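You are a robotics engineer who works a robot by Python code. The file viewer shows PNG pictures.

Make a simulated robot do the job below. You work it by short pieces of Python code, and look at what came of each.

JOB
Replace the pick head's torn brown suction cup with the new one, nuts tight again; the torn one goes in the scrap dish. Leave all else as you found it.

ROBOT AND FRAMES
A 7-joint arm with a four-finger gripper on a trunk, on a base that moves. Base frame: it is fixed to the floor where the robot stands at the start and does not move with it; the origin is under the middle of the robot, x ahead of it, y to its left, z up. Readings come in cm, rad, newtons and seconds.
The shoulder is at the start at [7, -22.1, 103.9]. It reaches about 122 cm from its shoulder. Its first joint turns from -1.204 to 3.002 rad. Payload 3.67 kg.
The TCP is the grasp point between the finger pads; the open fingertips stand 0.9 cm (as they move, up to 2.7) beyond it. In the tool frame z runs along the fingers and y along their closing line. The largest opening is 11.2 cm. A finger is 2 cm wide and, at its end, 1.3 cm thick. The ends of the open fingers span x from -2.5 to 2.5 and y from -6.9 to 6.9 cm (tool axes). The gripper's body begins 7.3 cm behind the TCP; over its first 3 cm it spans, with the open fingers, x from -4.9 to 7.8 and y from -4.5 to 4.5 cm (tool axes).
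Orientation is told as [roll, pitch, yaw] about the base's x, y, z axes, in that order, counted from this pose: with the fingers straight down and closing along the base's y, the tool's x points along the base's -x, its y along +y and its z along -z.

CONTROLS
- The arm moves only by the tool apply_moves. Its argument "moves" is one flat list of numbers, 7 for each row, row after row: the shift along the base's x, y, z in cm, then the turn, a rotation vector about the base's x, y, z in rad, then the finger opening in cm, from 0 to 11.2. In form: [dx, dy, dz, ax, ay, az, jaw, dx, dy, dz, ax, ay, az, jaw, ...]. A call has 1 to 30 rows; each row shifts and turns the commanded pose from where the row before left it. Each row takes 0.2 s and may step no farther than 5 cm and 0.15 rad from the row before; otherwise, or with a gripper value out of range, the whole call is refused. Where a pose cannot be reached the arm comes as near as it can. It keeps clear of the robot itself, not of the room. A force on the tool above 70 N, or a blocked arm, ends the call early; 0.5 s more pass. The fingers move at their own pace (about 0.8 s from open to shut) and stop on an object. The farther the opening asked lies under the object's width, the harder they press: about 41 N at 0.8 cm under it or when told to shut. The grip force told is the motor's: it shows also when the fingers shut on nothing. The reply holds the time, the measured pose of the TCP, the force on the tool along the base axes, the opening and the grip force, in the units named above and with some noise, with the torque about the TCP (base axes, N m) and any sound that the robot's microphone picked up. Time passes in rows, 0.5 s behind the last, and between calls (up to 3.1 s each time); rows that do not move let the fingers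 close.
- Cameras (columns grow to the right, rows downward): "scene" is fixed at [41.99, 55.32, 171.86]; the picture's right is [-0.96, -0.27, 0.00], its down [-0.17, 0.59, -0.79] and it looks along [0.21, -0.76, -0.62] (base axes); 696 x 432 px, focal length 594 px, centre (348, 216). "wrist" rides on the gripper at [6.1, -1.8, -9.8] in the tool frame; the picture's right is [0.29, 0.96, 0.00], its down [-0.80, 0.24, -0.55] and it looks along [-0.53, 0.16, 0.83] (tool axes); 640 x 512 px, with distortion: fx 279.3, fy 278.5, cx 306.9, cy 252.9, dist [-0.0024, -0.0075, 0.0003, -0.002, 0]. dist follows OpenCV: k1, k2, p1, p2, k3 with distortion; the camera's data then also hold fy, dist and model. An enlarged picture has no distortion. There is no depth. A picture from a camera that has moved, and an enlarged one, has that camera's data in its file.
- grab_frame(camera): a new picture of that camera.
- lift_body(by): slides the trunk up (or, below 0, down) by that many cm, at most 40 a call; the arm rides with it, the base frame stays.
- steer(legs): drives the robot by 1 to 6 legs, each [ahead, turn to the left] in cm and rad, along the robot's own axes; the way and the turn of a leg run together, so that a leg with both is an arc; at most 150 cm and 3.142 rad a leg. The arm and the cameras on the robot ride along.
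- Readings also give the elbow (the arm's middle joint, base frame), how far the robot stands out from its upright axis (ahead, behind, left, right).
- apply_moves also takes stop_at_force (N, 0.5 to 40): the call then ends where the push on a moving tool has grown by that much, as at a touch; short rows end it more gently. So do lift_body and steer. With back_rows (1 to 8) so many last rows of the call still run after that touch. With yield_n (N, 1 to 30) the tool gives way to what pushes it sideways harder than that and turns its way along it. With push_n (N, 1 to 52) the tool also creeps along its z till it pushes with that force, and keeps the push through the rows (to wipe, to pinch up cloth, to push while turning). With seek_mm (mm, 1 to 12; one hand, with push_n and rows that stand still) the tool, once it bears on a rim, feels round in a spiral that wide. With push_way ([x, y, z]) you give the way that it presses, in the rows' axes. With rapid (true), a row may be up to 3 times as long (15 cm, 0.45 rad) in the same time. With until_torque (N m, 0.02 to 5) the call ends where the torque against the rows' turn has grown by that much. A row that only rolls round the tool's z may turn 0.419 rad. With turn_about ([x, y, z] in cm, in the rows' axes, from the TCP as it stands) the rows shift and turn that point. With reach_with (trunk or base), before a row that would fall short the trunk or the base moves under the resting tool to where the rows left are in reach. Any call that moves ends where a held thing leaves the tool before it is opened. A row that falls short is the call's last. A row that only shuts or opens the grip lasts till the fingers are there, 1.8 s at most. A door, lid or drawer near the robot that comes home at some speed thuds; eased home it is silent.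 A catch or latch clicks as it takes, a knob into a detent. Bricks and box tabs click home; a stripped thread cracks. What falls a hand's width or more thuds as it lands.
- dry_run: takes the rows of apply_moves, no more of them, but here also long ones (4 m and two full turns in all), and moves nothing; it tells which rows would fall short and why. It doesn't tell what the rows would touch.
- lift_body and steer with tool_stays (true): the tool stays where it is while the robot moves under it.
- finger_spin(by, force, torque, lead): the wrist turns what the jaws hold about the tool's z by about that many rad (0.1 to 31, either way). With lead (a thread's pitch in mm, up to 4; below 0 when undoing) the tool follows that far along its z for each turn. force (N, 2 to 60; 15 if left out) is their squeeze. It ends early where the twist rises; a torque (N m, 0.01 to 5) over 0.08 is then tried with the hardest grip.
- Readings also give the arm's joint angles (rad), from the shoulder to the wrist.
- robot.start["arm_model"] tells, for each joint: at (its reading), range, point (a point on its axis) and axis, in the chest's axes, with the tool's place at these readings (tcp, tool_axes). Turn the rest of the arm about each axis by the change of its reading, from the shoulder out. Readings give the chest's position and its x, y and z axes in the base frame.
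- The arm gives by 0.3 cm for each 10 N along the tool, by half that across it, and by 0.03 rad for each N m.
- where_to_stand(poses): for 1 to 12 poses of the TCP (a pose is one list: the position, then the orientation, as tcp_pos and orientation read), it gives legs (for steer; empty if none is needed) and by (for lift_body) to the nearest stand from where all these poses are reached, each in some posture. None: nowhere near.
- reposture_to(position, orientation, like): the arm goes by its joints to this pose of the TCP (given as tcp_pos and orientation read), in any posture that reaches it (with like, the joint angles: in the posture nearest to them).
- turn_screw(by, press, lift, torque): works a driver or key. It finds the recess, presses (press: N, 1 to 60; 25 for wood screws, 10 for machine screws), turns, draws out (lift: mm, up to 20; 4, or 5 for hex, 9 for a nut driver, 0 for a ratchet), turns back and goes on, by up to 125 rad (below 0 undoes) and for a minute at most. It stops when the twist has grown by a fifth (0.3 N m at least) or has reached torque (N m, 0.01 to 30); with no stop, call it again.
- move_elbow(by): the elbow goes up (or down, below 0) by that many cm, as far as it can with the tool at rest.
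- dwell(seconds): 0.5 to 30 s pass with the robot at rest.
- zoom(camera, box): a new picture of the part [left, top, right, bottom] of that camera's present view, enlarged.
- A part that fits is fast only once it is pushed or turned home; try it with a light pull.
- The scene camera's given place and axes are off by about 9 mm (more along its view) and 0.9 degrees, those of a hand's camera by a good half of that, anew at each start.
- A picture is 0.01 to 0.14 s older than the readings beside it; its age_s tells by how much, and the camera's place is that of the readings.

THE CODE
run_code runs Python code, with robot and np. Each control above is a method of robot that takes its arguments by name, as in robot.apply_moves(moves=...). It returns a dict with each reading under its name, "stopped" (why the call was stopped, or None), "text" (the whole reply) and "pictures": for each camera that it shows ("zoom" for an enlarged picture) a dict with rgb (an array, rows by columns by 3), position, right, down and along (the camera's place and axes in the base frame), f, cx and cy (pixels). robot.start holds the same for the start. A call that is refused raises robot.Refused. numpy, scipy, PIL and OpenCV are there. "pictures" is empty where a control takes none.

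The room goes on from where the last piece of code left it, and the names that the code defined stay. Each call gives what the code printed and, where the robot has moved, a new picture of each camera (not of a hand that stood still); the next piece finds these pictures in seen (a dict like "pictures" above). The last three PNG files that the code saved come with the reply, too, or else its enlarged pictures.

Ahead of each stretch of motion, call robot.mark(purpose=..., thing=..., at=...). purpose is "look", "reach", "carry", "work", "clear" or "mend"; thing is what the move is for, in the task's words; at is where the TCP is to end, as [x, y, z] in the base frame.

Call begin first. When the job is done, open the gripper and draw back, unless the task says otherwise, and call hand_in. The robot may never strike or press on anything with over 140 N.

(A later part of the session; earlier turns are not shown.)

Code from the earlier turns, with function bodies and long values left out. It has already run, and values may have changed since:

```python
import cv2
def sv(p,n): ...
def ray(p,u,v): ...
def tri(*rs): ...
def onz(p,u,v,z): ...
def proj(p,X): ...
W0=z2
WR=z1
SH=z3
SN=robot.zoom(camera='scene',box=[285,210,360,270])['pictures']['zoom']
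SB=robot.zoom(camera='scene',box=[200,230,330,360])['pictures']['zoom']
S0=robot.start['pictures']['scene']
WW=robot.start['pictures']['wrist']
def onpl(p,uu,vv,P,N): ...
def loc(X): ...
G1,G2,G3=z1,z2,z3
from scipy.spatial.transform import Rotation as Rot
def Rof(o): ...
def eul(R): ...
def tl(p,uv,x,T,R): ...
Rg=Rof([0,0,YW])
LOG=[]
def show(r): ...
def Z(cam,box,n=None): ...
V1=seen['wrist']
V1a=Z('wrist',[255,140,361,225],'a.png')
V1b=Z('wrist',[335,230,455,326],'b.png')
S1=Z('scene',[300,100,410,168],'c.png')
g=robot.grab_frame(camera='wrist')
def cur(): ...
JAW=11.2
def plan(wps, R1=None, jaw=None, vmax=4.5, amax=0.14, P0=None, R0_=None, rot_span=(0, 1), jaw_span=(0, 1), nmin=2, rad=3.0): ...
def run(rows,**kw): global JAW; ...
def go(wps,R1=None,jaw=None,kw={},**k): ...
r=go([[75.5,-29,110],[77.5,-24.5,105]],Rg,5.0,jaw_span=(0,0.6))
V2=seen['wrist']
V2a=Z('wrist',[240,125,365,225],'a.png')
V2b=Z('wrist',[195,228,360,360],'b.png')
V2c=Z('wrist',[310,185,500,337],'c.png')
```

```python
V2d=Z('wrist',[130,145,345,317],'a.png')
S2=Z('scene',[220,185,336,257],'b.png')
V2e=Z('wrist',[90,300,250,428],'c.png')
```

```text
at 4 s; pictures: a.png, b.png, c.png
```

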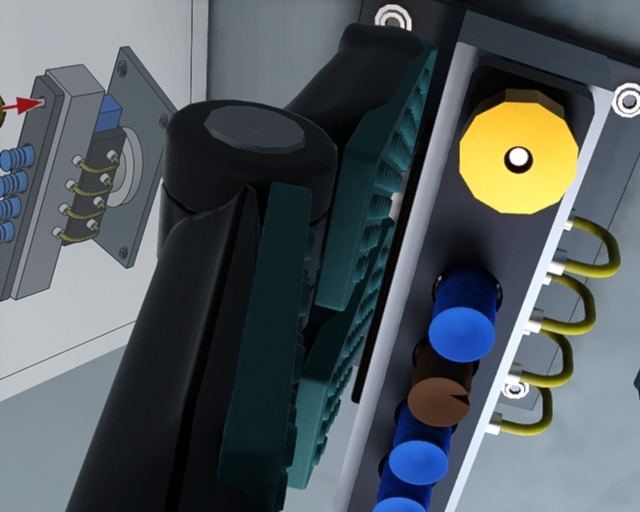

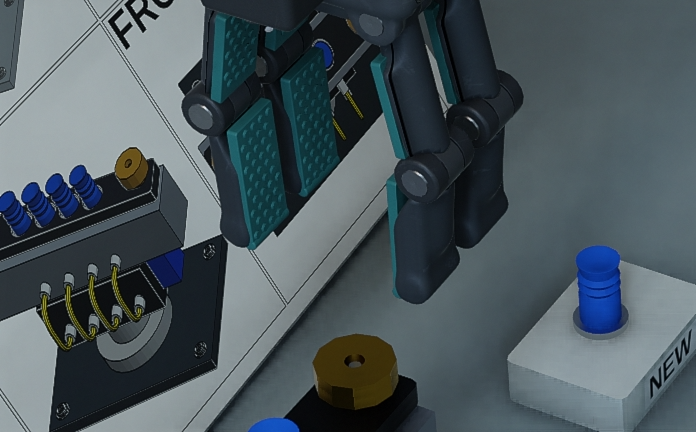

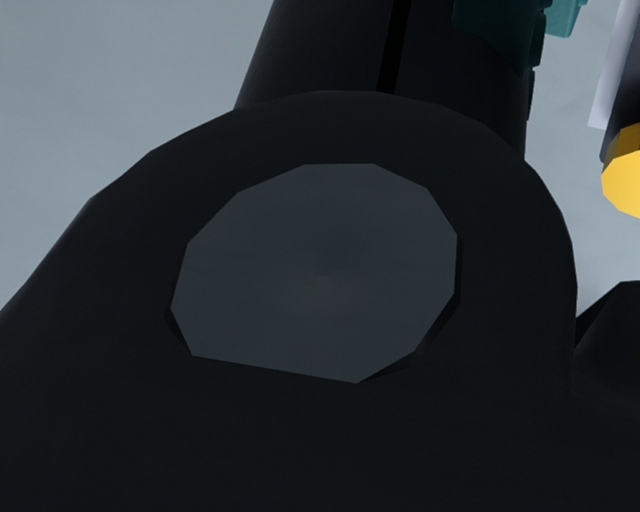

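```python
from scipy.optimize import least_squares
# nominal camera in tool frame
def camM(p): return np.c_[p['right'],p['down'],p['along']]
Ms=[];ps=[]
for p,r in [(WW,robot.start),(V1,LOG[0]),(V2,LOG[1])]:
    Rr=Rof(r['orientation']);Ms.append(Rr.T@camM(p));ps.append(Rr.T@(p['position']-np.array(r['tcp_pos'])))
print(np.array(ps)); 
MC=Rot.from_matrix(np.array(Ms)).mean().as_matrix();PC=np.mean(ps,0)
def toolof(p):
    Rr=camM(p)@MC.T; return p['position']-Rr@PC,Rr
def iswrist(p): return p['rgb'].shape[0]==512
par=dict(w0=0,w1=0,w2=0,w3=0,w4=0,w5=0,s0=0,s1=0,s2=0,s3=0,s4=0,s5=0,
 cx=79.4,cy=-15.7,th=-.2,ns=8,zn=98,cp=2.2,zc=98.5,sa=4.3,sb=6.8,zs=86.5,nx=74.7,ny=-38.9,nz=90.4,
 xp=2.8,yp=2.7,zp=-7.7,xj=2.55,dj=1.5,L=6,xo=2.45,xi=.5,dt=4.5,dp=0.0,bx=2,by=4,bz=-8,bz2=-13)
prior={**{f'w{i}':(0,.35) for i in range(3)},**{f'w{i}':(0,.007) for i in range(3,6)},**{f's{i}':(0,.7) for i in range(3)},**{f's{i}':(0,.012) for i in range(3,6)},'dp':(0,.08),'xo':(2.42,.08)}
def cc(p,q=None):
    q=par if q is None else q
    k='w' if iswrist(p) else 's'
    e=np.array([q[k+str(i)] for i in range(6)]);M=camM(p);M2=M@Rot.from_rotvec(e[3:]).as_matrix()
    o=dict(p);o['position']=p['position']+M@e[:3];o['right'],o['down'],o['along']=M2.T;return o
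def H(q,a,b,z):
    c,s=np.cos(q['th']),np.sin(q['th']);return np.array([q['cx']+a*c-b*s,q['cy']+a*s+b*c,z])
def zj(q,w): return q['zp']+np.sqrt(q['L']**2-(w/2+q['dj']-q['yp'])**2)
OBS=[]
def ow(p,uv,fn,s=1.5):OBS.append((p,np.array(uv,float),fn,s))
def ot(p,uv,fn,s=2,ref=None):
    Tt,Rr=toolof(p if ref is None else ref);ow(p,uv,lambda q:Tt+Rr@np.array(fn(q)),s)
nR=lambda q:H(q,0,-q['ns'],q['zn']);nL=lambda q:H(q,0,q['ns'],q['zn'])
for p,uv in [(SH,(446,51)),(V1b,(326,443)),(V2a,(329.5,377.5)),(S2,(354,361))]:ow(p,uv,nR)
for p,uv in [(SH,(193,324)),(V2b,(231,461))]:ow(p,uv,nL)
for k,a,b in zip([1.5,.5,-.5,-1.5],[(270,229),(306,190),(342,152),(377,115)],[(269.5,351),(294,280),(321,202),(350,114)]):
    f=lambda q,k=k:H(q,0,k*q['cp'],q['zc']);ow(SH,a,f);ow(V2b,b,f)
for (a,b),L_ in {(-1,-1):[(SB,(459,226)),(V1b,(375,100)),(V2a,(520,277))],(1,-1):[(W0,(474,376)),(V1b,(135,260)),(V2a,(113,145))],(-1,1):[(SB,(333,384)),(V2b,(419,186)),(V1b,(610,357))],(1,1):[(SB,(207,330))]}.items():
    for p,uv in L_: ow(p,uv,lambda q,a=a,b=b:H(q,a*q['sa'],b*q['sb'],q['zs']),2)
for p,uv in [(SN,(328,131)),(W0,(222,277)),(V1a,(301,368))]:ow(p,uv,lambda q:np.array([q['nx'],q['ny'],q['nz']]))
ot(V2e,(322,274),lambda q:(q['xp'],-q['yp'],q['zp']),4);ot(WR,(151,279),lambda q:(q['xp'],q['yp'],q['zp']),4)
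for p,uv,s,w in [(G3,(159,130),-1,11.23),(G2,(496,263),1,11.23),(V2d,(254,127),-1,4.98),(V2c,(473,237),1,4.98)]:
    ot(p,uv,lambda q,s=s,w=w:(q['xj'],s*(w/2+q['dj']),zj(q,w)))
for uv,s in [((201,119),-1),((414,183),1)]: ot(S2,uv,lambda q,s=s:(-q['xj'],s*(2.49+q['dj']),zj(q,4.98)),2,V2)
ot(S2,(371,26),lambda q:(-q['xp'],q['yp'],q['zp']),2,V2)
for p,s,w,uvs in [(G2,1,11.23,[(236,66),(181,146),(156,183),(112,247)]),(V2c,1,4.98,[(243,27),(184,148),(158,202),(111,300)]),(G3,-1,11.23,[(484,66),(478,178),(472,225),(469,300)]),(V2a,-1,4.98,[(190,182)])]:
    for uv,(k,sg) in zip(uvs,[('xo',1),('xi',1),('xi',-1),('xo',-1)]):
        ot(p,uv,lambda q,s=s,w=w,k=k,sg=sg:(sg*q[k],s*(w/2+q['dp']),zj(q,w)+q['dt']),3)
for p,ref,uv,sx,kz in [(S1,V1,(263,45),-1,'bz'),(S1,V1,(393,42),1,'bz'),(G1,WW,(283,179),-1,'bz'),(G1,WW,(368,187),1,'bz')]:
    ot(p,uv,lambda q,sx=sx,kz=kz:(sx*q['bx'],q['by'],q[kz]),2,ref)
prior['bz2']=(-13,1);prior['by']=(4,.6)
def BA(verbose=True):
    keys=list(par)
    def res(x):
        q=dict(zip(keys,x));o=[(proj(cc(p,q),fn(q))-uv)/s for p,uv,fn,s in OBS]
        return np.r_[np.concatenate(o),[(q[k]-m)/s for k,(m,s) in prior.items()]]
    so=least_squares(res,[par[k] for k in keys],loss='soft_l1',x_scale='jac')
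    sd=np.sqrt(np.diag(np.linalg.pinv(so.jac.T@so.jac)))
    par.update(dict(zip(keys,so.x)))
    if verbose:
        print(' '.join(f'{k}={v:.3f}±{s:.3f}' for k,v,s in zip(keys,so.x,sd)));print(np.round(np.linalg.norm(so.fun[:2*len(OBS)].reshape(-1,2),axis=1),1))
BA()
print('tips',[(w,round(zj(par,w)+par['dt'],2)) for w in (11.2,5,4,3,2.6,1.5,0)]);print(nR(par),nL(par))
```

```text
[[ 6.26  -1.69  -9.778]
 [ 6.178 -1.811 -9.832]
 [ 5.972 -1.665 -9.904]]
code15:24: RuntimeWarning: invalid value encountered in sqrt
  def zj(q,w): return q['zp']+np.sqrt(q['L']**2-(w/2+q['dj']-q['yp'])**2)
w0=-0.383±0.024 w1=-0.132±0.192 w2=0.025±0.291 w3=0.003±0.003 w4=-0.006±0.001 w5=-0.012±0.001 s0=0.073±0.353 s1=0.225±0.492 s2=-2.172±0.373 s3=-0.004±0.004 s4=0.002±0.003 s5=0.012±0.002 cx=79.656±0.025 cy=-15.545±0.042 th=-0.212±0.002 ns=8.061±0.032 zn=97.188±0.369 cp=2.262±0.017 zc=97.692±0.364 sa=4.347±0.029 sb=6.849±0.041 zs=85.670±0.403 nx=74.928±0.058 ny=-39.292±0.052 nz=89.500±0.406 xp=2.605±0.048 yp=2.847±0.024 zp=-7.658±0.346 xj=2.627±0.042 dj=1.340±0.028 L=5.592±0.045 xo=2.484±0.027 xi=0.501±0.026 dt=4.811±0.072 dp=0.030±0.027 bx=1.913±0.037 by=4.177±0.548 bz=-8.730±0.464 bz2=-13.000±1.000
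[0.7 2.4 0.7 0.4 0.5 0.3 0.4 0.6 0.2 0.3 0.3 0.2 0.7 0.3 0.3 1.  0.7 0.7
 1.  1.2 0.1 0.9 1.9 0.3 0.7 1.5 1.1 0.1 0.1 0.5 1.2 0.7 1.4 1.5 0.3 0.4
 0.3 0.5 0.4 0.3 0.7 0.3 0.3 1.  0.6 0.7 0.9 4.1 0.9 0.2 0.4 0.3 0.9]
tips [(11.2, np.float64(0.96)), (5, np.float64(2.66)), (4, np.float64(2.72)), (3, np.float64(2.75)), (2.6, np.float64(2.74)), (1.5, np.float64(2.69)), (0, np.float64(2.54))]
[ 77.964 -23.426  97.188] [81.349 -7.664 97.188]
at 4 s; pictures: none, as the robot has not moved
```

```python
import warnings; warnings.filterwarnings('ignore')
for a in (0.7,1.1,1.6,-1.6,-3.0,-4.2): print(a,robot.dry_run(moves=[0,0,0,0,0,a,5])['text'])
PC=np.array([6.12,-1.78,-9.82])
par['zp']=-7.75;prior['zp']=(-7.74,.03)
BA()
q=par
def hl(X):
    c,s=np.cos(q['th']),np.sin(q['th']);d=np.array(X)-[q['cx'],q['cy'],0];return np.array([d[0]*c+d[1]*s,-d[0]*s+d[1]*c,d[2]])
def axes():
    c,s=np.cos(q['th']),np.sin(q['th']);return np.array([c,s,0]),np.array([-s,c,0])
def T3(*a): 
    x,e=tri(*[ray(cc(p),*uv) for p,uv in a]);return hl(x),np.round(e,2)
print('block top corner',T3((SH,(513,94)),(V1b,(337,293)),(V2a,(494,262))))
print('block top corner2',T3((V1b,(200,375)),(V2a,(224,175))))
print('block far',T3((SB,(251,297)),(V2b,(307,433))),T3((SB,(191,265)),(V2b,(165,402))))
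def draw(p,polys,name,sc=1.5):
    im=cv2.resize(p['rgb'],None,fx=sc,fy=sc,interpolation=cv2.INTER_CUBIC)
    im=(255*(im/255.)**0.6).astype(np.uint8);c=cc(p)
    for P_ in polys:
        uv=np.array([proj(c,X) for X in P_]);uv=(uv+.5)*sc-.5
        cv2.polylines(im,[np.round(uv*16).astype(np.int32)],True,(255,0,0),1,cv2.LINE_AA,4)
    sv(im,name)
def circ(X,r): return [np.array(X)+r*np.array([np.cos(t),np.sin(t),0]) for t in np.linspace(0,2*np.pi,36)]
def rect(a,b,z): return [H(q,*v,z) for v in [(a,b),(a,-b),(-a,-b),(-a,b)]]
S3=Z('scene',[205,283,265,330]);draw(S3,[],'a.png')
S4=Z('scene',[250,235,310,275]);draw(S4,[],'b.png')
draw(V1b,[],'c.png')
```

```text
0.7 every row is in reach
1.1 every row is in reach
1.6 every row is in reach
-1.6 every row is in reach
-3.0 every row is in reach
-4.2 every row is in reach
w0=-0.383±0.024 w1=-0.088±0.043 w2=-0.044±0.038 w3=0.003±0.003 w4=-0.006±0.001 w5=-0.012±0.001 s0=0.069±0.353 s1=0.186±0.458 s2=-2.215±0.326 s3=-0.004±0.004 s4=0.002±0.003 s5=0.012±0.002 cx=79.656±0.025 cy=-15.545±0.042 th=-0.211±0.002 ns=8.061±0.032 zn=97.272±0.095 cp=2.262±0.017 zc=97.776±0.086 sa=4.347±0.029 sb=6.849±0.041 zs=85.757±0.164 nx=74.927±0.058 ny=-39.292±0.052 nz=89.588±0.162 xp=2.606±0.048 yp=2.847±0.024 zp=-7.739±0.030 xj=2.627±0.042 dj=1.340±0.028 L=5.592±0.045 xo=2.484±0.027 xi=0.501±0.026 dt=4.810±0.072 dp=0.030±0.027 bx=1.913±0.037 by=4.178±0.548 bz=-8.812±0.310 bz2=-13.000±1.000
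[0.7 2.4 0.7 0.4 0.4 0.3 0.4 0.6 0.2 0.3 0.3 0.2 0.7 0.3 0.3 1.  0.7 0.7
 1.  1.2 0.1 0.9 1.8 0.3 0.7 1.5 1.1 0.1 0.1 0.5 1.2 0.8 1.4 1.5 0.3 0.4
 0.3 0.5 0.4 0.4 0.7 0.3 0.3 1.  0.6 0.8 0.9 4.1 0.9 0.2 0.4 0.3 0.9]
block top corner (array([-1.98 , -9.485, 94.725]), array([0.02, 0.04, 0.04]))
block top corner2 (array([ 2.031, -9.378, 94.485]), array([0.02, 0.02]))
block far (array([-2.095,  9.67 , 94.618]), array([0.02, 0.02])) (array([ 1.971,  9.408, 94.827]), array([0., 0.]))
at 4 s; pictures: scene, wrist, a.png, b.png, c.png
```

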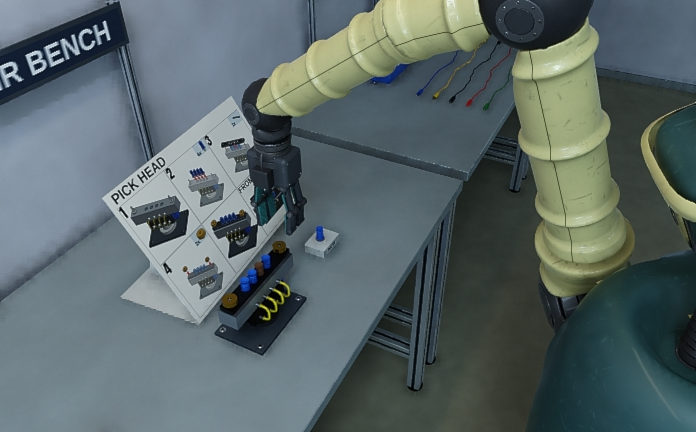

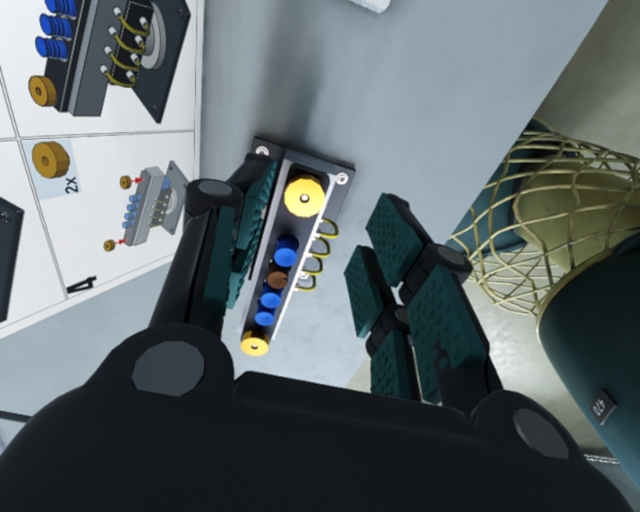

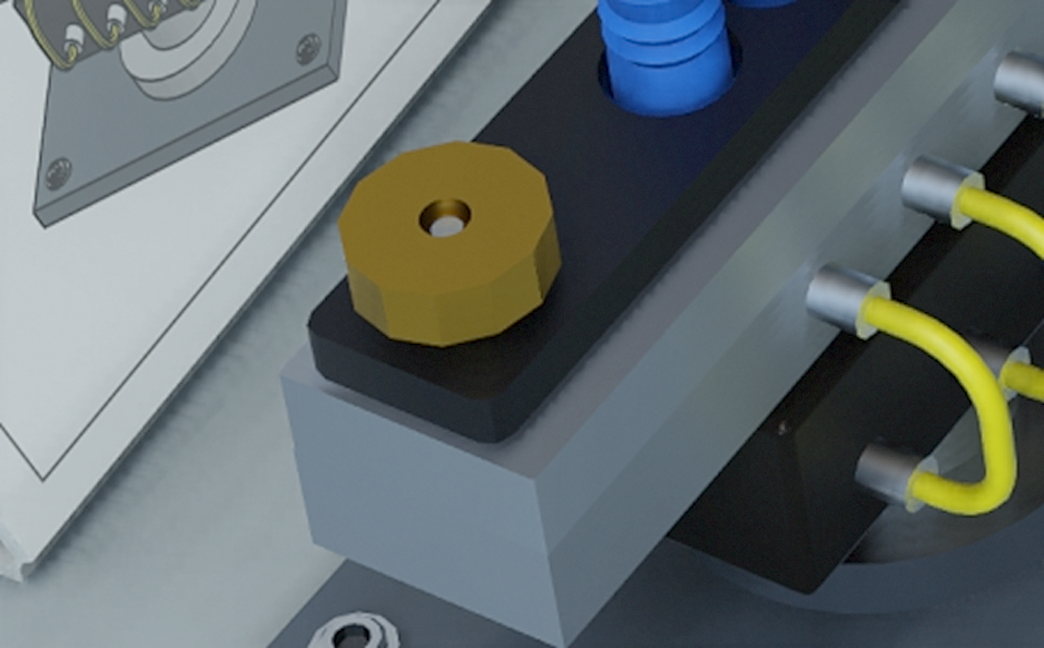

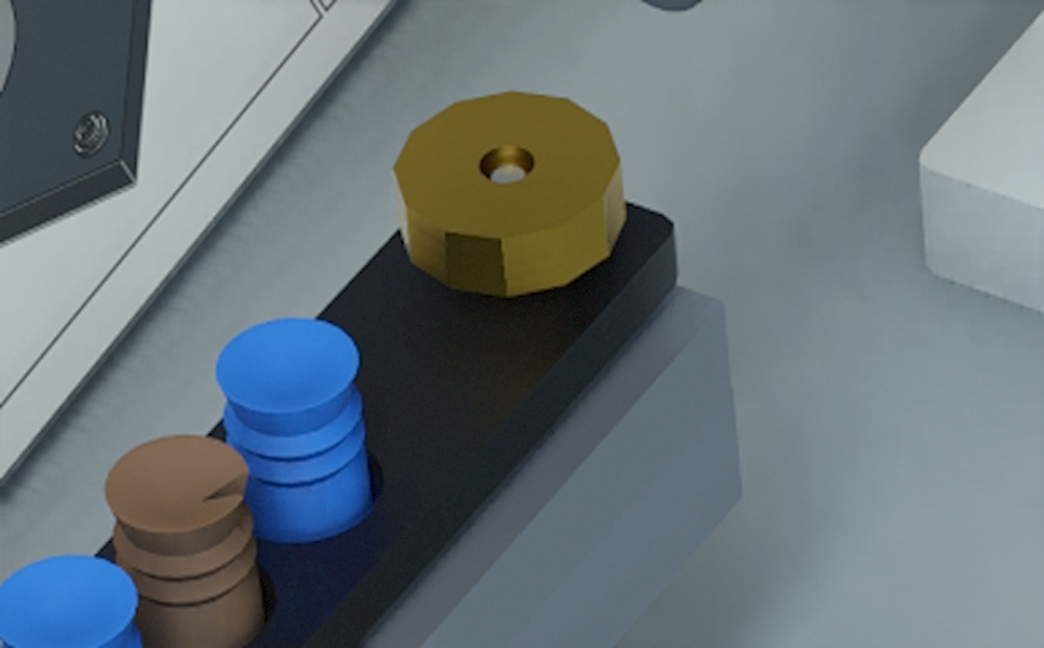

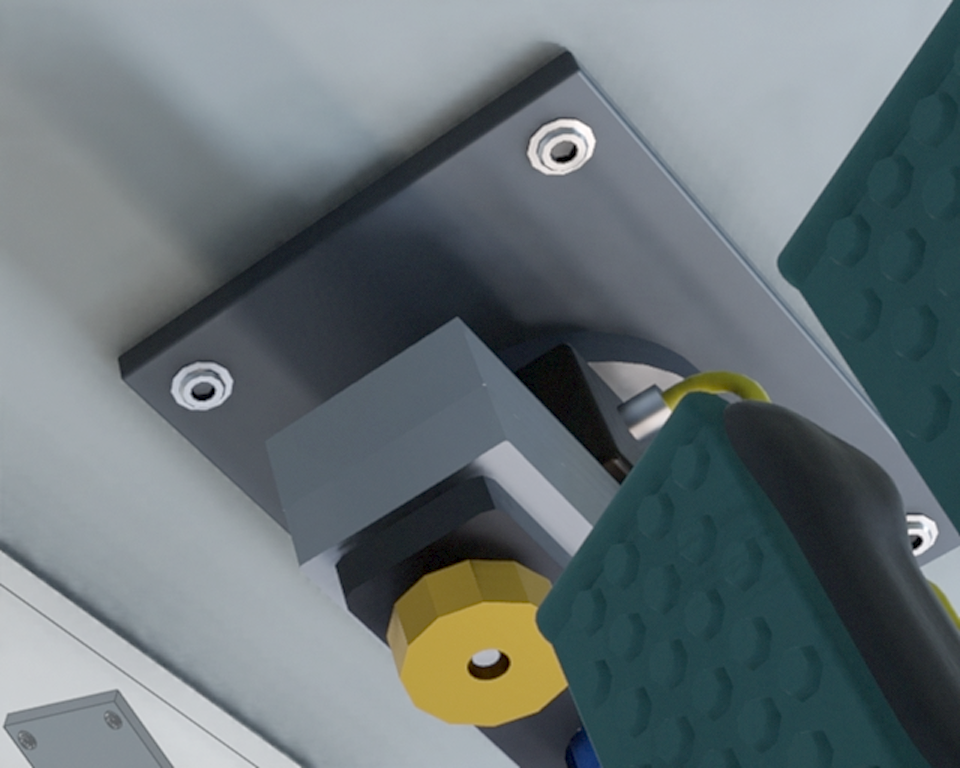

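```python
def wp(): return robot.grab_frame(camera='wrist')['pictures']['wrist']
_show=show
def show(r):
    _show(r);p=wp();Rr=Rof(r['orientation']);Ms.append(Rr.T@camM(p));ps.append((camM(p)@MC.T).T@(p['position']-np.array(r['tcp_pos'])))
    Tt,Rr=toolof(p);print('   cam-tool',Tt,eul(Rr),'head-local',hl(Tt));return r
def cur(): return toolof(wp())
YW=q['th']+np.pi/2;Rg=Rof([0,0,YW])
tg=H(q,0,-q['ns'],99.05)
robot.mark(purpose='reach',thing='right nut of the pick head',at=list(tg))
r=go([tg+[0,0,2.5],tg],Rg,3.8,vmax=1.8,rad=1.5)
V3=wp();V3a=Z('wrist',[240,180,420,324],'a.png')
draw(V3a,[circ(nR(q),1.4),circ(nR(q),.33),circ(np.r_[cur()[0][:2],q['zn']],.05)],'a.png')
S5=Z('scene',[235,215,325,275]);draw(S5,[],'b.png')
print(np.array(ps))
```

```text
stop: None | t 6.2 tcp [78.26, -23.63, 99.12] ori [0.0, -0.01, 1.362] F [-0.4, -0.9, 0.2] M [-0.04, -0.01, 0.01] w 3.94 g 0.0
   joint angles: [2.777, -0.068, -0.543, 2.059, 0.344, -0.826, -1.791]
   joints allow a turn about the tool's z of: [0.873, -1.92]
   cam-tool [ 77.972 -23.586  99.   ] [-0.001 -0.008  1.364] head-local [ 0.041 -8.216 99.   ]
[[ 6.26  -1.69  -9.778]
 [ 6.178 -1.811 -9.832]
 [ 5.972 -1.665 -9.904]
 [ 6.137 -1.49  -9.7  ]]
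at 6 s; pictures: scene, wrist, a.png, b.png
```

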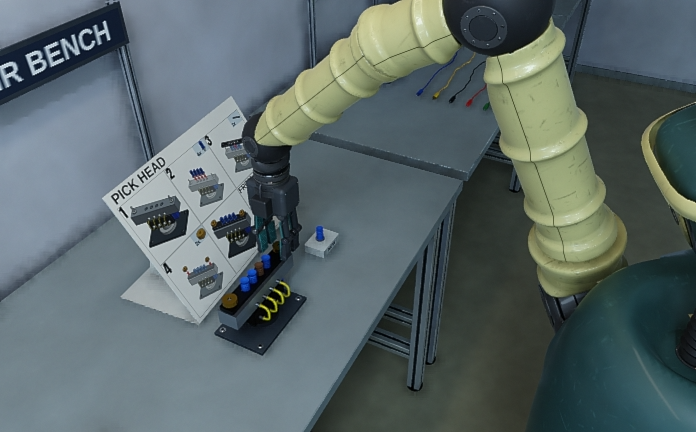

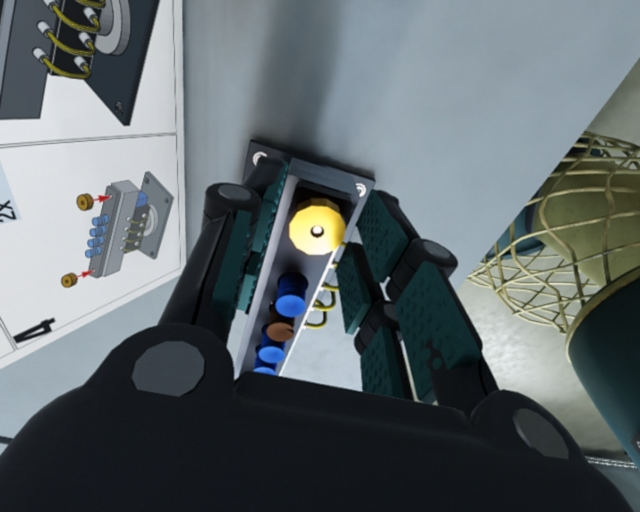

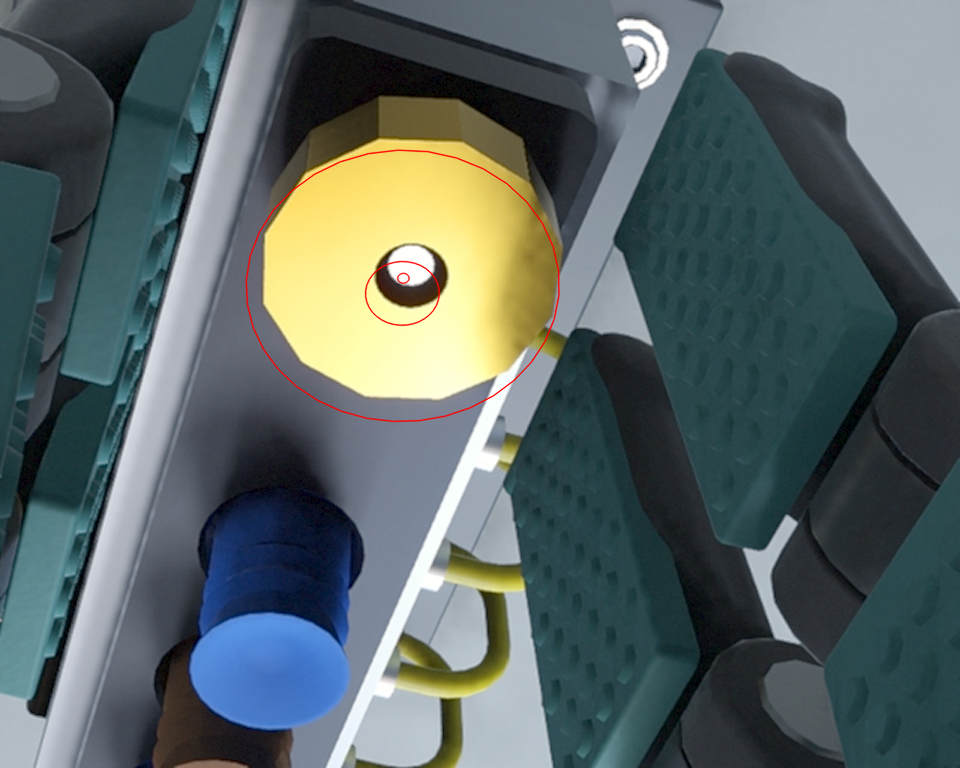

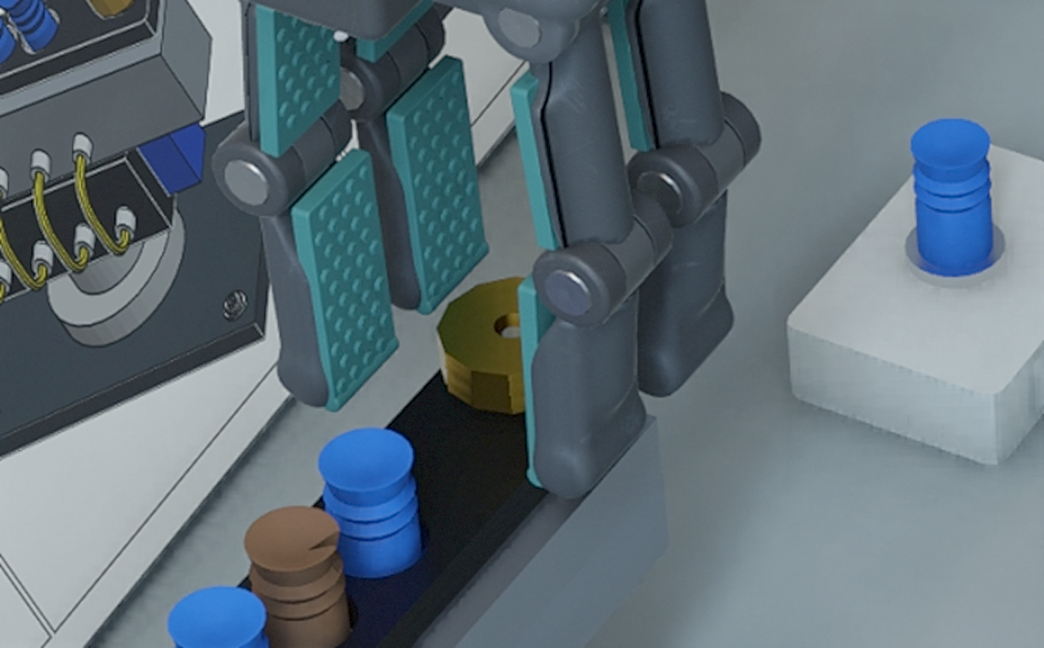

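```python
VID={}
def vid(p):
    key=tuple(np.round(p['position'],2));return VID.get(key)
def addview(p,s=.08):
    key=tuple(np.round(p['position'],2))
    if key not in VID:
        VID[key]=k=f'v{len(VID)}_'
        for i in range(3): par[k+str(i)]=0;prior[k+str(i)]=(0,s)
def voff(p,q):
    k=vid(p);return np.zeros(3) if k is None else np.array([q[k+str(i)] for i in range(3)])
_cc=cc
def cc(p,q=None):
    q=par if q is None else q
    o=_cc(p,q);o['position']=o['position']+voff(p,q);return o
# rebuild tool-fixed observations so they ride with the view's offset
for i,(p,uv,fn,s) in enumerate(OBS):
    if i>=27:
        ref=p if iswrist(p) else (V2 if p is S2 else V1 if p is S1 else WW)
        OBS[i]=(p,uv,(lambda q,fn=fn,ref=ref:fn(q)+voff(ref,q)),s)
def ot(p,uv,fn,s=2,ref=None):
    ref=p if ref is None else ref
    Tt,Rr=toolof(ref);ow(p,uv,lambda q:Tt+voff(ref,q)+Rr@np.array(fn(q)),s)
for p in (WW,V1,V2,V3):addview(p)
d=lambda u,v:((u+.5)/1.5-.5,(v+.5)/1.5-.5)
ow(V3a,d(412,275),nR);ow(V3a,d(269,671),lambda q:H(q,0,-1.5*q['cp'],q['zc']));ow(V3a,d(634,56),lambda q:H(q,-q['sa'],-q['sb'],q['zs']),2)
for uv,s in [(d(248,180),-1),(d(567,294),1)]: ot(S5,uv,lambda q,s=s:(-q['xj'],s*(1.97+q['dj']),zj(q,3.94)),2,V3)
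ot(S5,d(521,26),lambda q:(-q['xp'],q['yp'],q['zp']),2,V3)
ow(S3,d(445,218),nL,2);ow(S4,d(507,164),nR,2)
BA();print(nR(par),nL(par), hl(cur()[0]+voff(V3,par)))
print('nut dia',np.linalg.norm(onz(cc(V3a),*d(263,262),q['zn'])-onz(cc(V3a),*d(560,275),q['zn'])),np.linalg.norm(onz(cc(V2a),229,370,q['zn'])-onz(cc(V2a),431,376,q['zn'])),np.linalg.norm(onz(cc(S3),*d(340,222),q['zn'])-onz(cc(S3),*d(554,217),q['zn'])))
```

```text
w0=-0.348±0.022 w1=-0.084±0.038 w2=-0.024±0.035 w3=0.004±0.002 w4=-0.008±0.002 w5=-0.013±0.001 s0=0.048±0.319 s1=0.299±0.414 s2=-1.733±0.401 s3=-0.003±0.004 s4=0.003±0.003 s5=0.012±0.002 cx=79.622±0.071 cy=-15.691±0.083 th=-0.212±0.002 ns=8.033±0.032 zn=97.206±0.104 cp=2.253±0.017 zc=97.692±0.101 sa=4.335±0.027 sb=6.840±0.036 zs=85.715±0.160 nx=74.907±0.072 ny=-39.347±0.068 nz=89.553±0.155 xp=2.637±0.040 yp=2.814±0.021 zp=-7.740±0.030 xj=2.635±0.036 dj=1.320±0.027 L=5.604±0.041 xo=2.482±0.026 xi=0.501±0.026 dt=4.841±0.066 dp=0.031±0.025 bx=1.905±0.039 by=4.245±0.584 bz=-8.735±0.343 bz2=-13.000±1.000 v0_0=0.019±0.073 v0_1=-0.008±0.069 v0_2=0.009±0.064 v1_0=-0.011±0.052 v1_1=0.038±0.057 v1_2=0.005±0.061 v2_0=-0.058±0.063 v2_1=-0.101±0.069 v2_2=-0.093±0.074 v3_0=0.050±0.064 v3_1=0.030±0.067 v3_2=0.054±0.075
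[0.9 0.4 0.2 0.3 0.1 0.1 0.3 0.5 0.1 0.2 0.4 0.4 0.9 0.2 0.2 0.4 0.6 0.2
 0.1 0.5 0.1 0.6 1.8 0.1 0.2 0.2 0.2 0.4 0.6 0.3 0.7 1.1 0.9 1.2 0.4 0.3
 0.2 0.5 0.3 0.2 0.7 0.3 0.3 1.  0.5 0.6 0.8 3.9 0.8 0.4 0.3 0.3 0.5 0.3
 0.6 1.1 0.9 1.  0.6 0.4 0.1]
[ 77.935 -23.545  97.206] [81.308 -7.837 97.206] [ 0.088 -8.026 99.054]
nut dia 2.6560742336902323 2.6398593458921575 2.7125692661264122
at 6 s; pictures: none, as the robot has not moved
```

```python
robot.mark(purpose='work',thing='right nut: undo it',at=list(H(q,0,-q['ns'],99.6)))
r=show(robot.finger_spin(by=-6.28,force=15,torque=0.7,lead=-1.0))
V4a=Z('wrist',[240,180,420,324]);draw(V4a,[circ(nR(q),1.33),circ(np.r_[cur()[0][:2],q['zn']],.05)],'a.png')
S6=Z('scene',[235,215,325,275]);draw(S6,[circ(nR(q),1.33)],'b.png')
```

```text
stop: None | t 29.6 tcp [77.89, -23.74, 99.51] ori [0.006, -0.011, 2.441] F [-0.5, 0.6, 0.6] M [-0.02, -0.03, 0.02] w 3.72 g 0.0
   mean force: [0.08, -0.55, -1.49]
   joint angles: [2.943, 0.319, -0.267, 2.054, -0.33, -0.845, -2.246]
   fingers rolled: -6.283
   strokes: 5
   cam-tool [ 77.804 -23.535  99.363] [ 0.004 -0.011  2.442] head-local [-0.13  -8.051 99.363]
at 30 s; pictures: scene, wrist, a.png, b.png
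```

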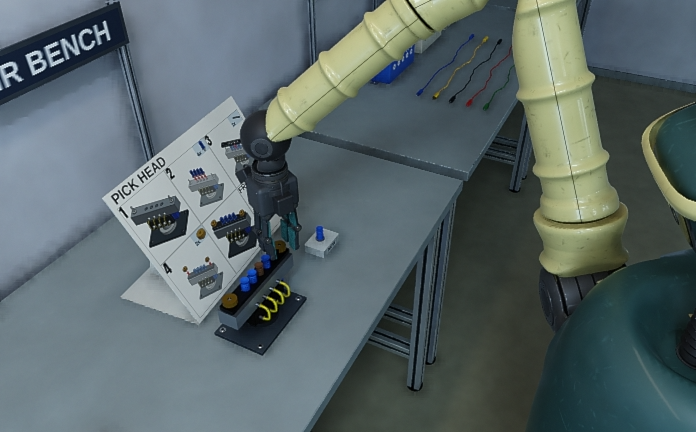

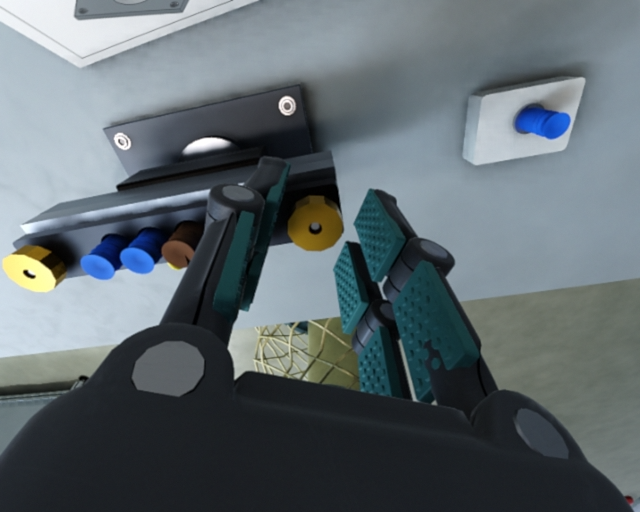

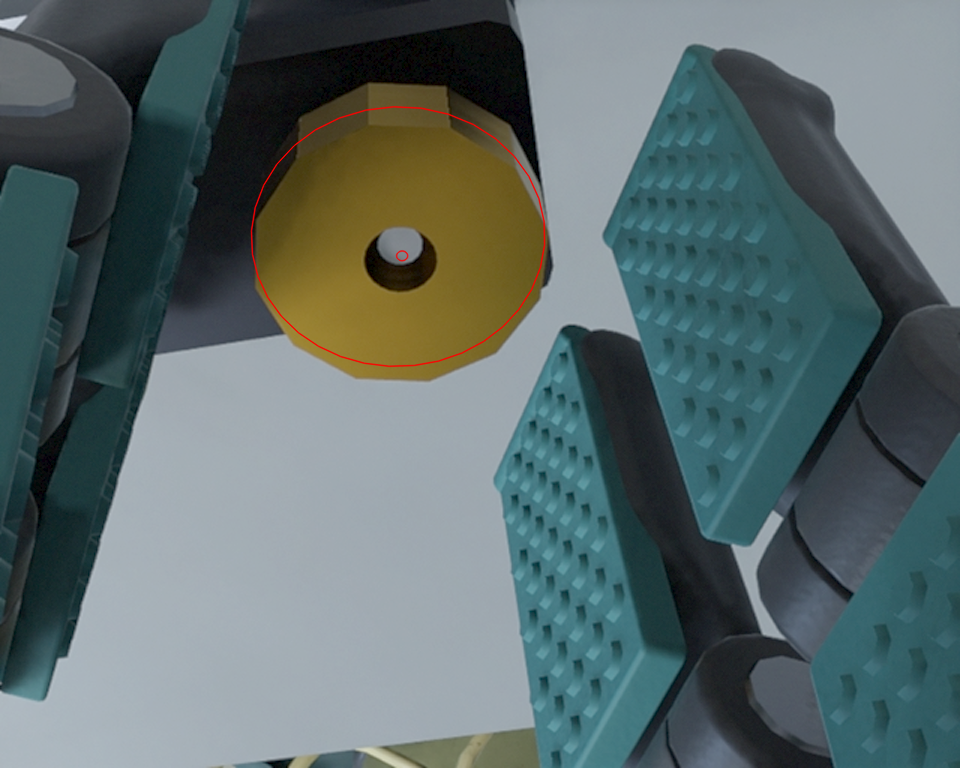

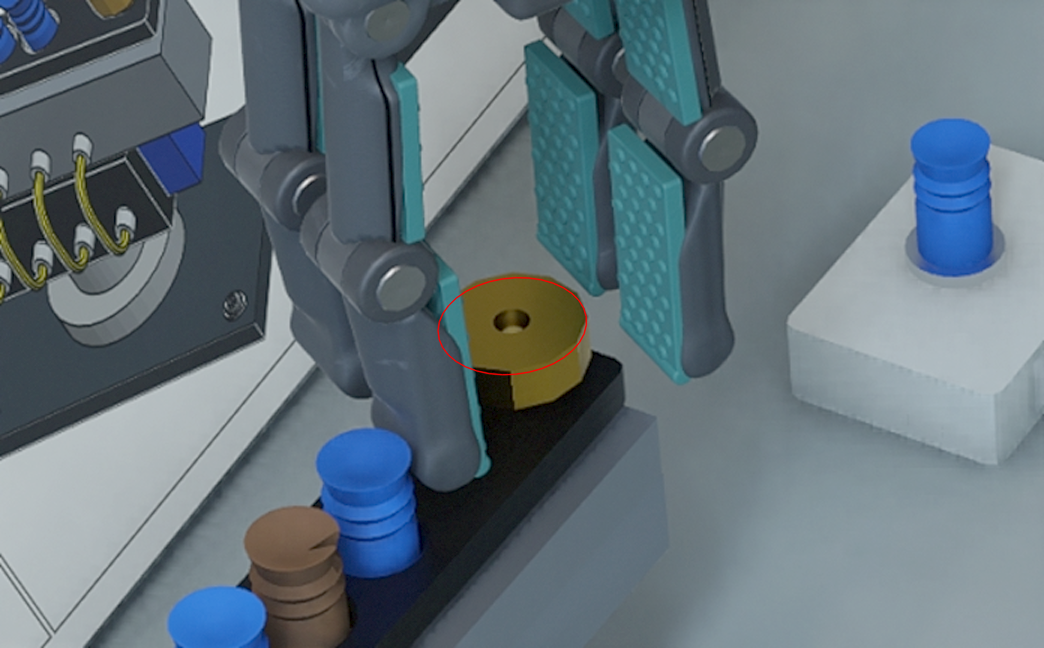

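```python
V4=wp();V4b=Z('wrist',[455,55,595,167]);V4c=Z('wrist',[0,150,200,310]);V4d=Z('wrist',[180,60,360,204])
Rs=Rof([0,0,YW-0.65])
r=go([H(q,0,-q['ns'],99.05)],Rs,3.3,amax=0.14)
r=show(robot.finger_spin(by=-13.0,force=15,lead=-1.0))
V5a=Z('wrist',[240,180,420,324]);draw(V5a,[circ(nR(q),1.33),circ(np.r_[cur()[0][:2],q['zn']],.05)],'a.png')
S7=Z('scene',[235,215,325,275]);draw(S7,[circ(nR(q),1.33)],'b.png')
```

```text
stop: None | t 33.1 tcp [78.07, -23.69, 99.15] ori [0.003, -0.002, 0.707] F [-0.2, 1.0, 0.0] M [-0.03, 0.0, 0.05] w 3.37 g 0.0
   joint angles: [2.782, -0.056, -0.531, 2.059, 0.314, -0.822, -1.11]
   joints allow a turn about the tool's z of: [0.873, -2.618]
   cam-tool [ 77.918 -23.637  99.02 ] [ 0.003 -0.002  0.706] head-local [ 0.002 -8.126 99.02 ]
stop: None | t 84.2 tcp [78.02, -23.84, 99.42] ori [0.002, 0.003, 2.26] F [-1.1, -1.2, 1.1] M [-0.01, 0.02, 0.03] w 3.69 g 0.0
   mean force: [-1.04, -0.62, 0.81]
   joint angles: [2.918, 0.232, -0.321, 2.061, -0.202, -0.803, -2.18]
   fingers rolled: -13.003
   strokes: 9
   cam-tool [ 77.814 -23.783  99.361] [-0.001  0.001  2.259] head-local [-0.069 -8.291 99.361]
at 84 s; pictures: scene, wrist, a.png, b.png
```

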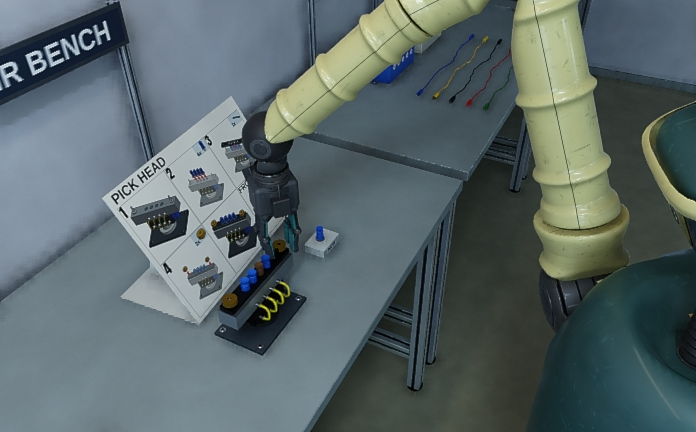

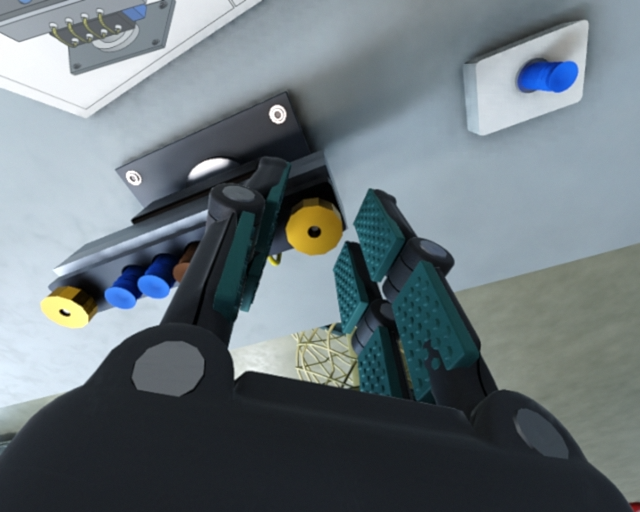

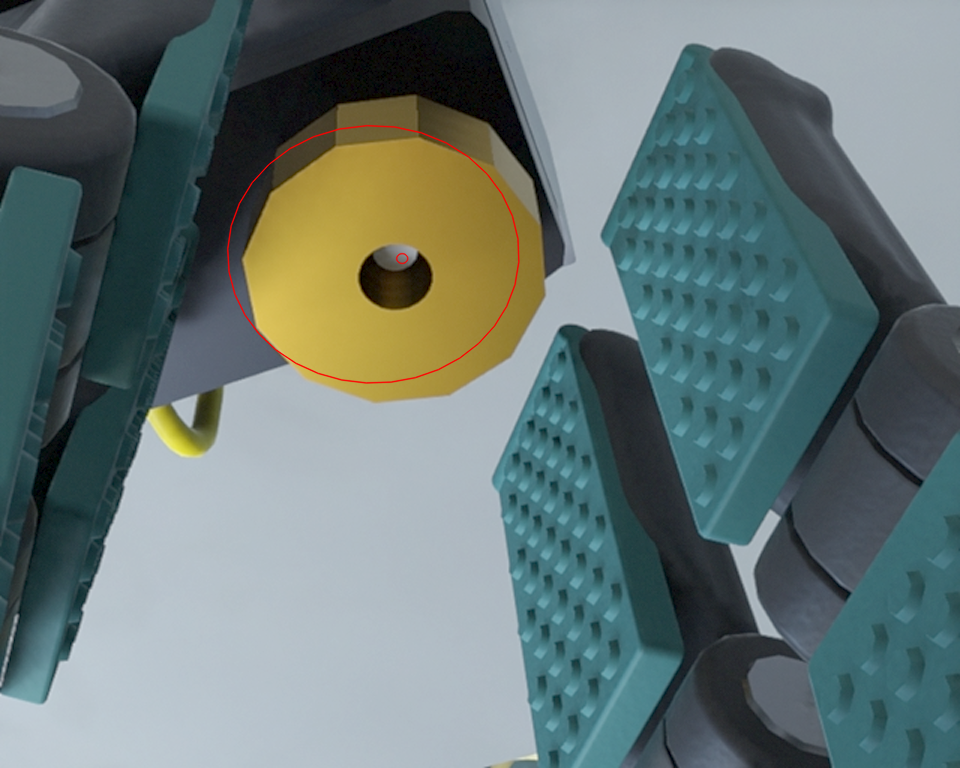

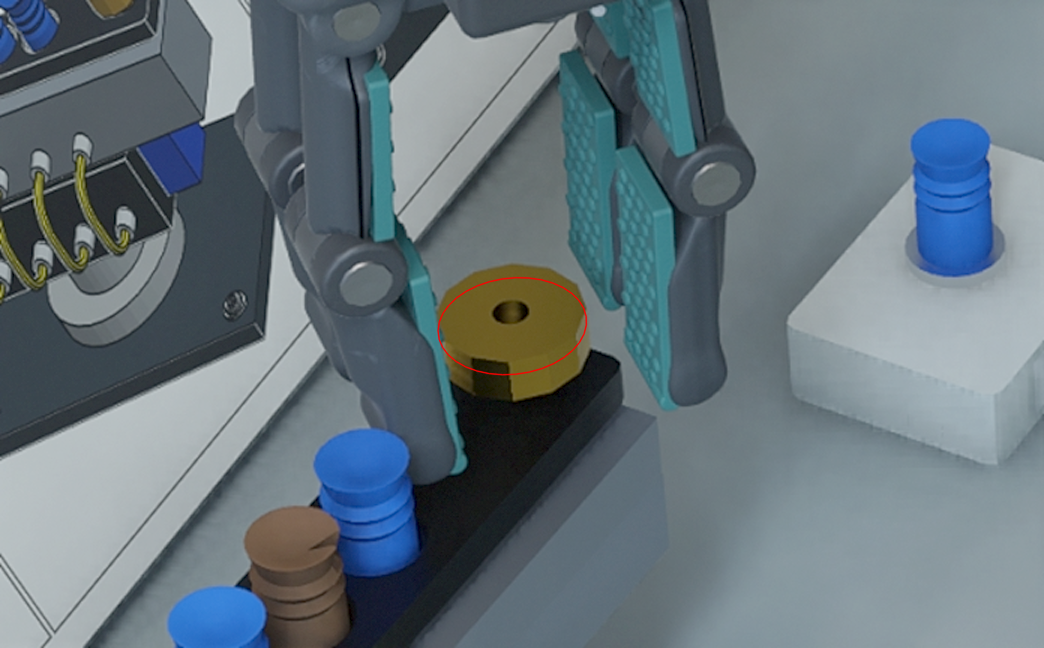

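```python
V5=wp();V5b=Z('wrist',[450,15,600,140]);V5c=Z('wrist',[30,160,240,330]);V5d=Z('wrist',[180,70,360,214])
Rs=Rof([0,0,YW-0.8])
r=go([H(q,0,-q['ns']-.05,99.35)],Rs,3.3,amax=0.145)
r=show(robot.finger_spin(by=-28.0,force=15,lead=-1.0))
V6a=Z('wrist',[240,180,420,324]);draw(V6a,[circ(nR(q),1.33),circ(np.r_[cur()[0][:2],q['zn']],.05)],'a.png')
S8=Z('scene',[235,215,325,275]);draw(S8,[circ(nR(q),1.33)],'b.png')
```

```text
stop: None | t 87.7 tcp [78.02, -23.46, 99.43] ori [0.004, 0.001, 0.56] F [-4.5, -1.7, 0.6] M [-0.01, 0.09, 0.12] w 3.31 g 0.7
   joint angles: [2.738, -0.133, -0.59, 2.059, 0.436, -0.86, -1.072]
   joints allow a turn about the tool's z of: [0.524, -2.618]
   cam-tool [ 77.831 -23.571  99.253] [0.004 0.002 0.56 ] head-local [-0.097 -8.08  99.253]
stop: it has come off its thread and is still held | t 112.9 tcp [77.83, -23.71, 100.02] ori [0.0, 0.003, 2.859] F [-0.3, 0.3, -0.6] M [0.02, -0.02, 0.01] w 2.4 g 40.9
   joint angles: [2.962, 0.337, -0.253, 2.059, -0.37, -0.846, -2.627]
   fingers rolled: -7.505
   strokes: 5
   stopped: it has come off its thread and is still held
   cam-tool [ 77.886 -23.673  99.805] [-0.001  0.004  2.859] head-local [-0.021 -8.169 99.805]
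at 113 s; pictures: scene, wrist, a.png, b.png
```

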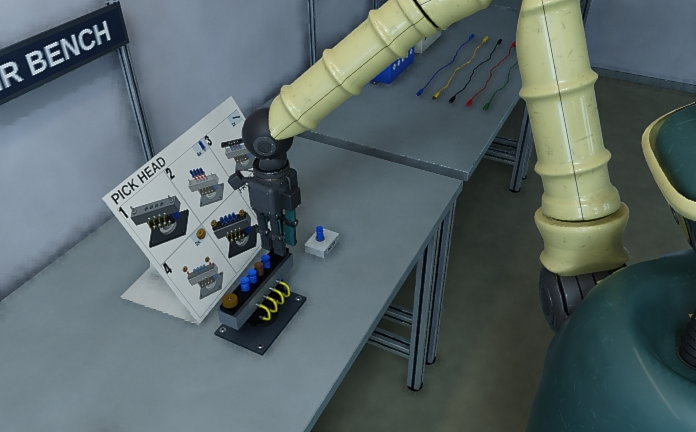

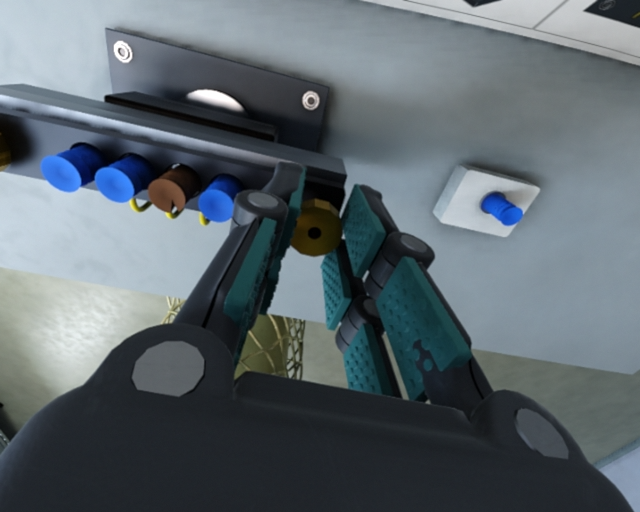

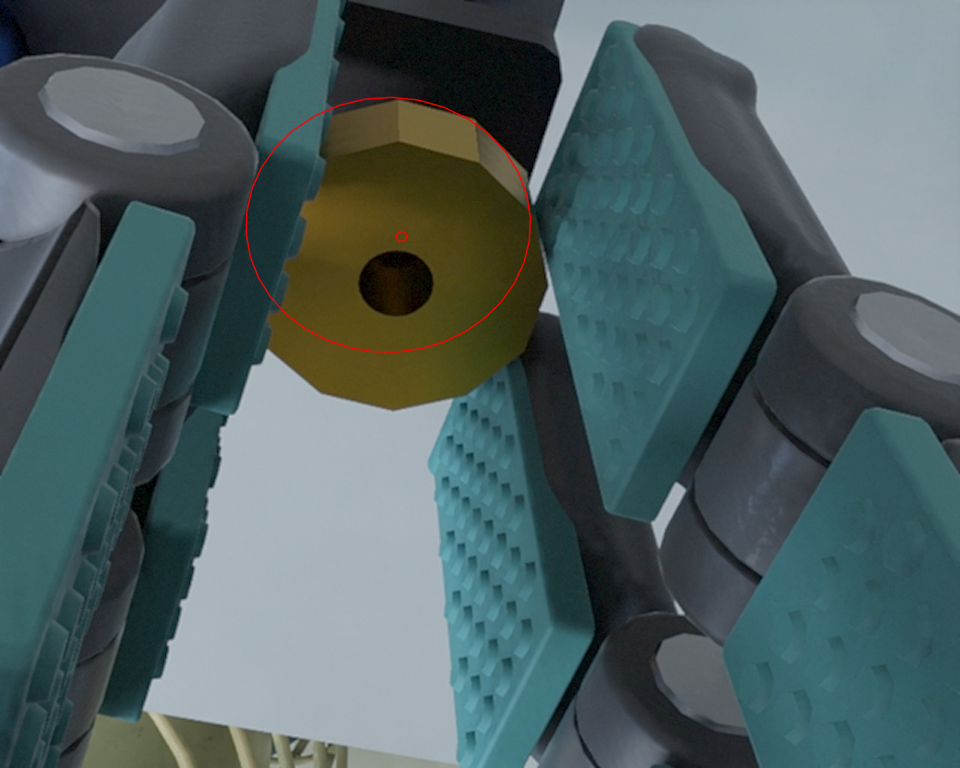

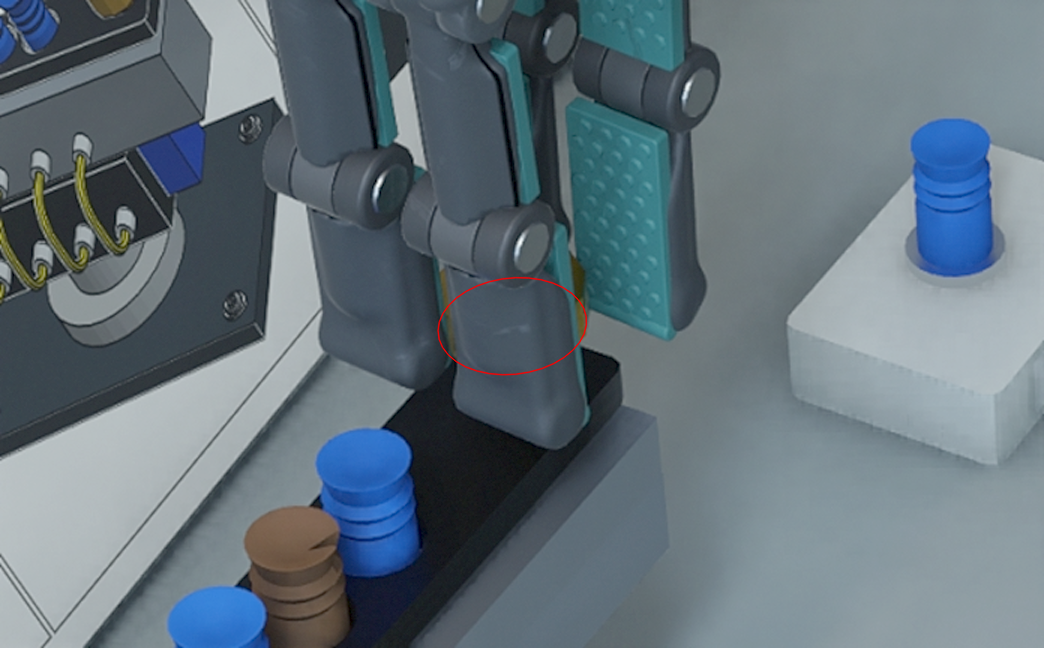

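```python
V6=wp();V6b=Z('wrist',[425,150,550,250]);V6c=Z('wrist',[30,100,250,276]);V6d=Z('wrist',[95,10,345,210])
JAW=1.6
p0=cur()[0];PR=H(q,-8,-14,89.3)
robot.mark(purpose='carry',thing='right nut: set it on the bench',at=list(PR-[0,0,1.1]))
RnR=Rof([0,0,YW+0.6])
rows=np.r_[[[0,0,.5,0,0,0,JAW],[0,0,1.0,0,0,0,JAW]],plan([p0+[0,0,3.5],H(q,-8,-14,101),PR],RnR,P0=p0+[0,0,1.5],rot_span=(.05,.9),vmax=4)]
r=run(rows)
V7=wp();V7a=Z('wrist',[240,180,420,324]);draw(V7a,[],'a.png')
c=proj(cc(S0),PR-[0,0,2]);S9=Z('scene',[c[0]-45,c[1]-30,c[0]+45,c[1]+30]);draw(S9,[],'b.png')
S10=Z('scene',[250,235,310,275]);draw(S10,[],'c.png')
```

```text
stop: None | t 115.7 tcp [68.97, -27.65, 89.57] ori [0.008, 0.005, 1.963] F [0.1, 0.3, -0.4] M [0.01, 0.03, -0.01] w 2.4 g 40.8
   joint angles: [2.766, 0.024, -0.572, 2.304, 0.346, -0.536, -2.508]
   joints allow a turn about the tool's z of: [1.396, -1.222]
   cam-tool [ 68.804 -27.599  89.486] [0.006 0.006 1.963] head-local [ -8.077 -13.914  89.486]
at 116 s; pictures: scene, wrist, a.png, b.png, c.png
```

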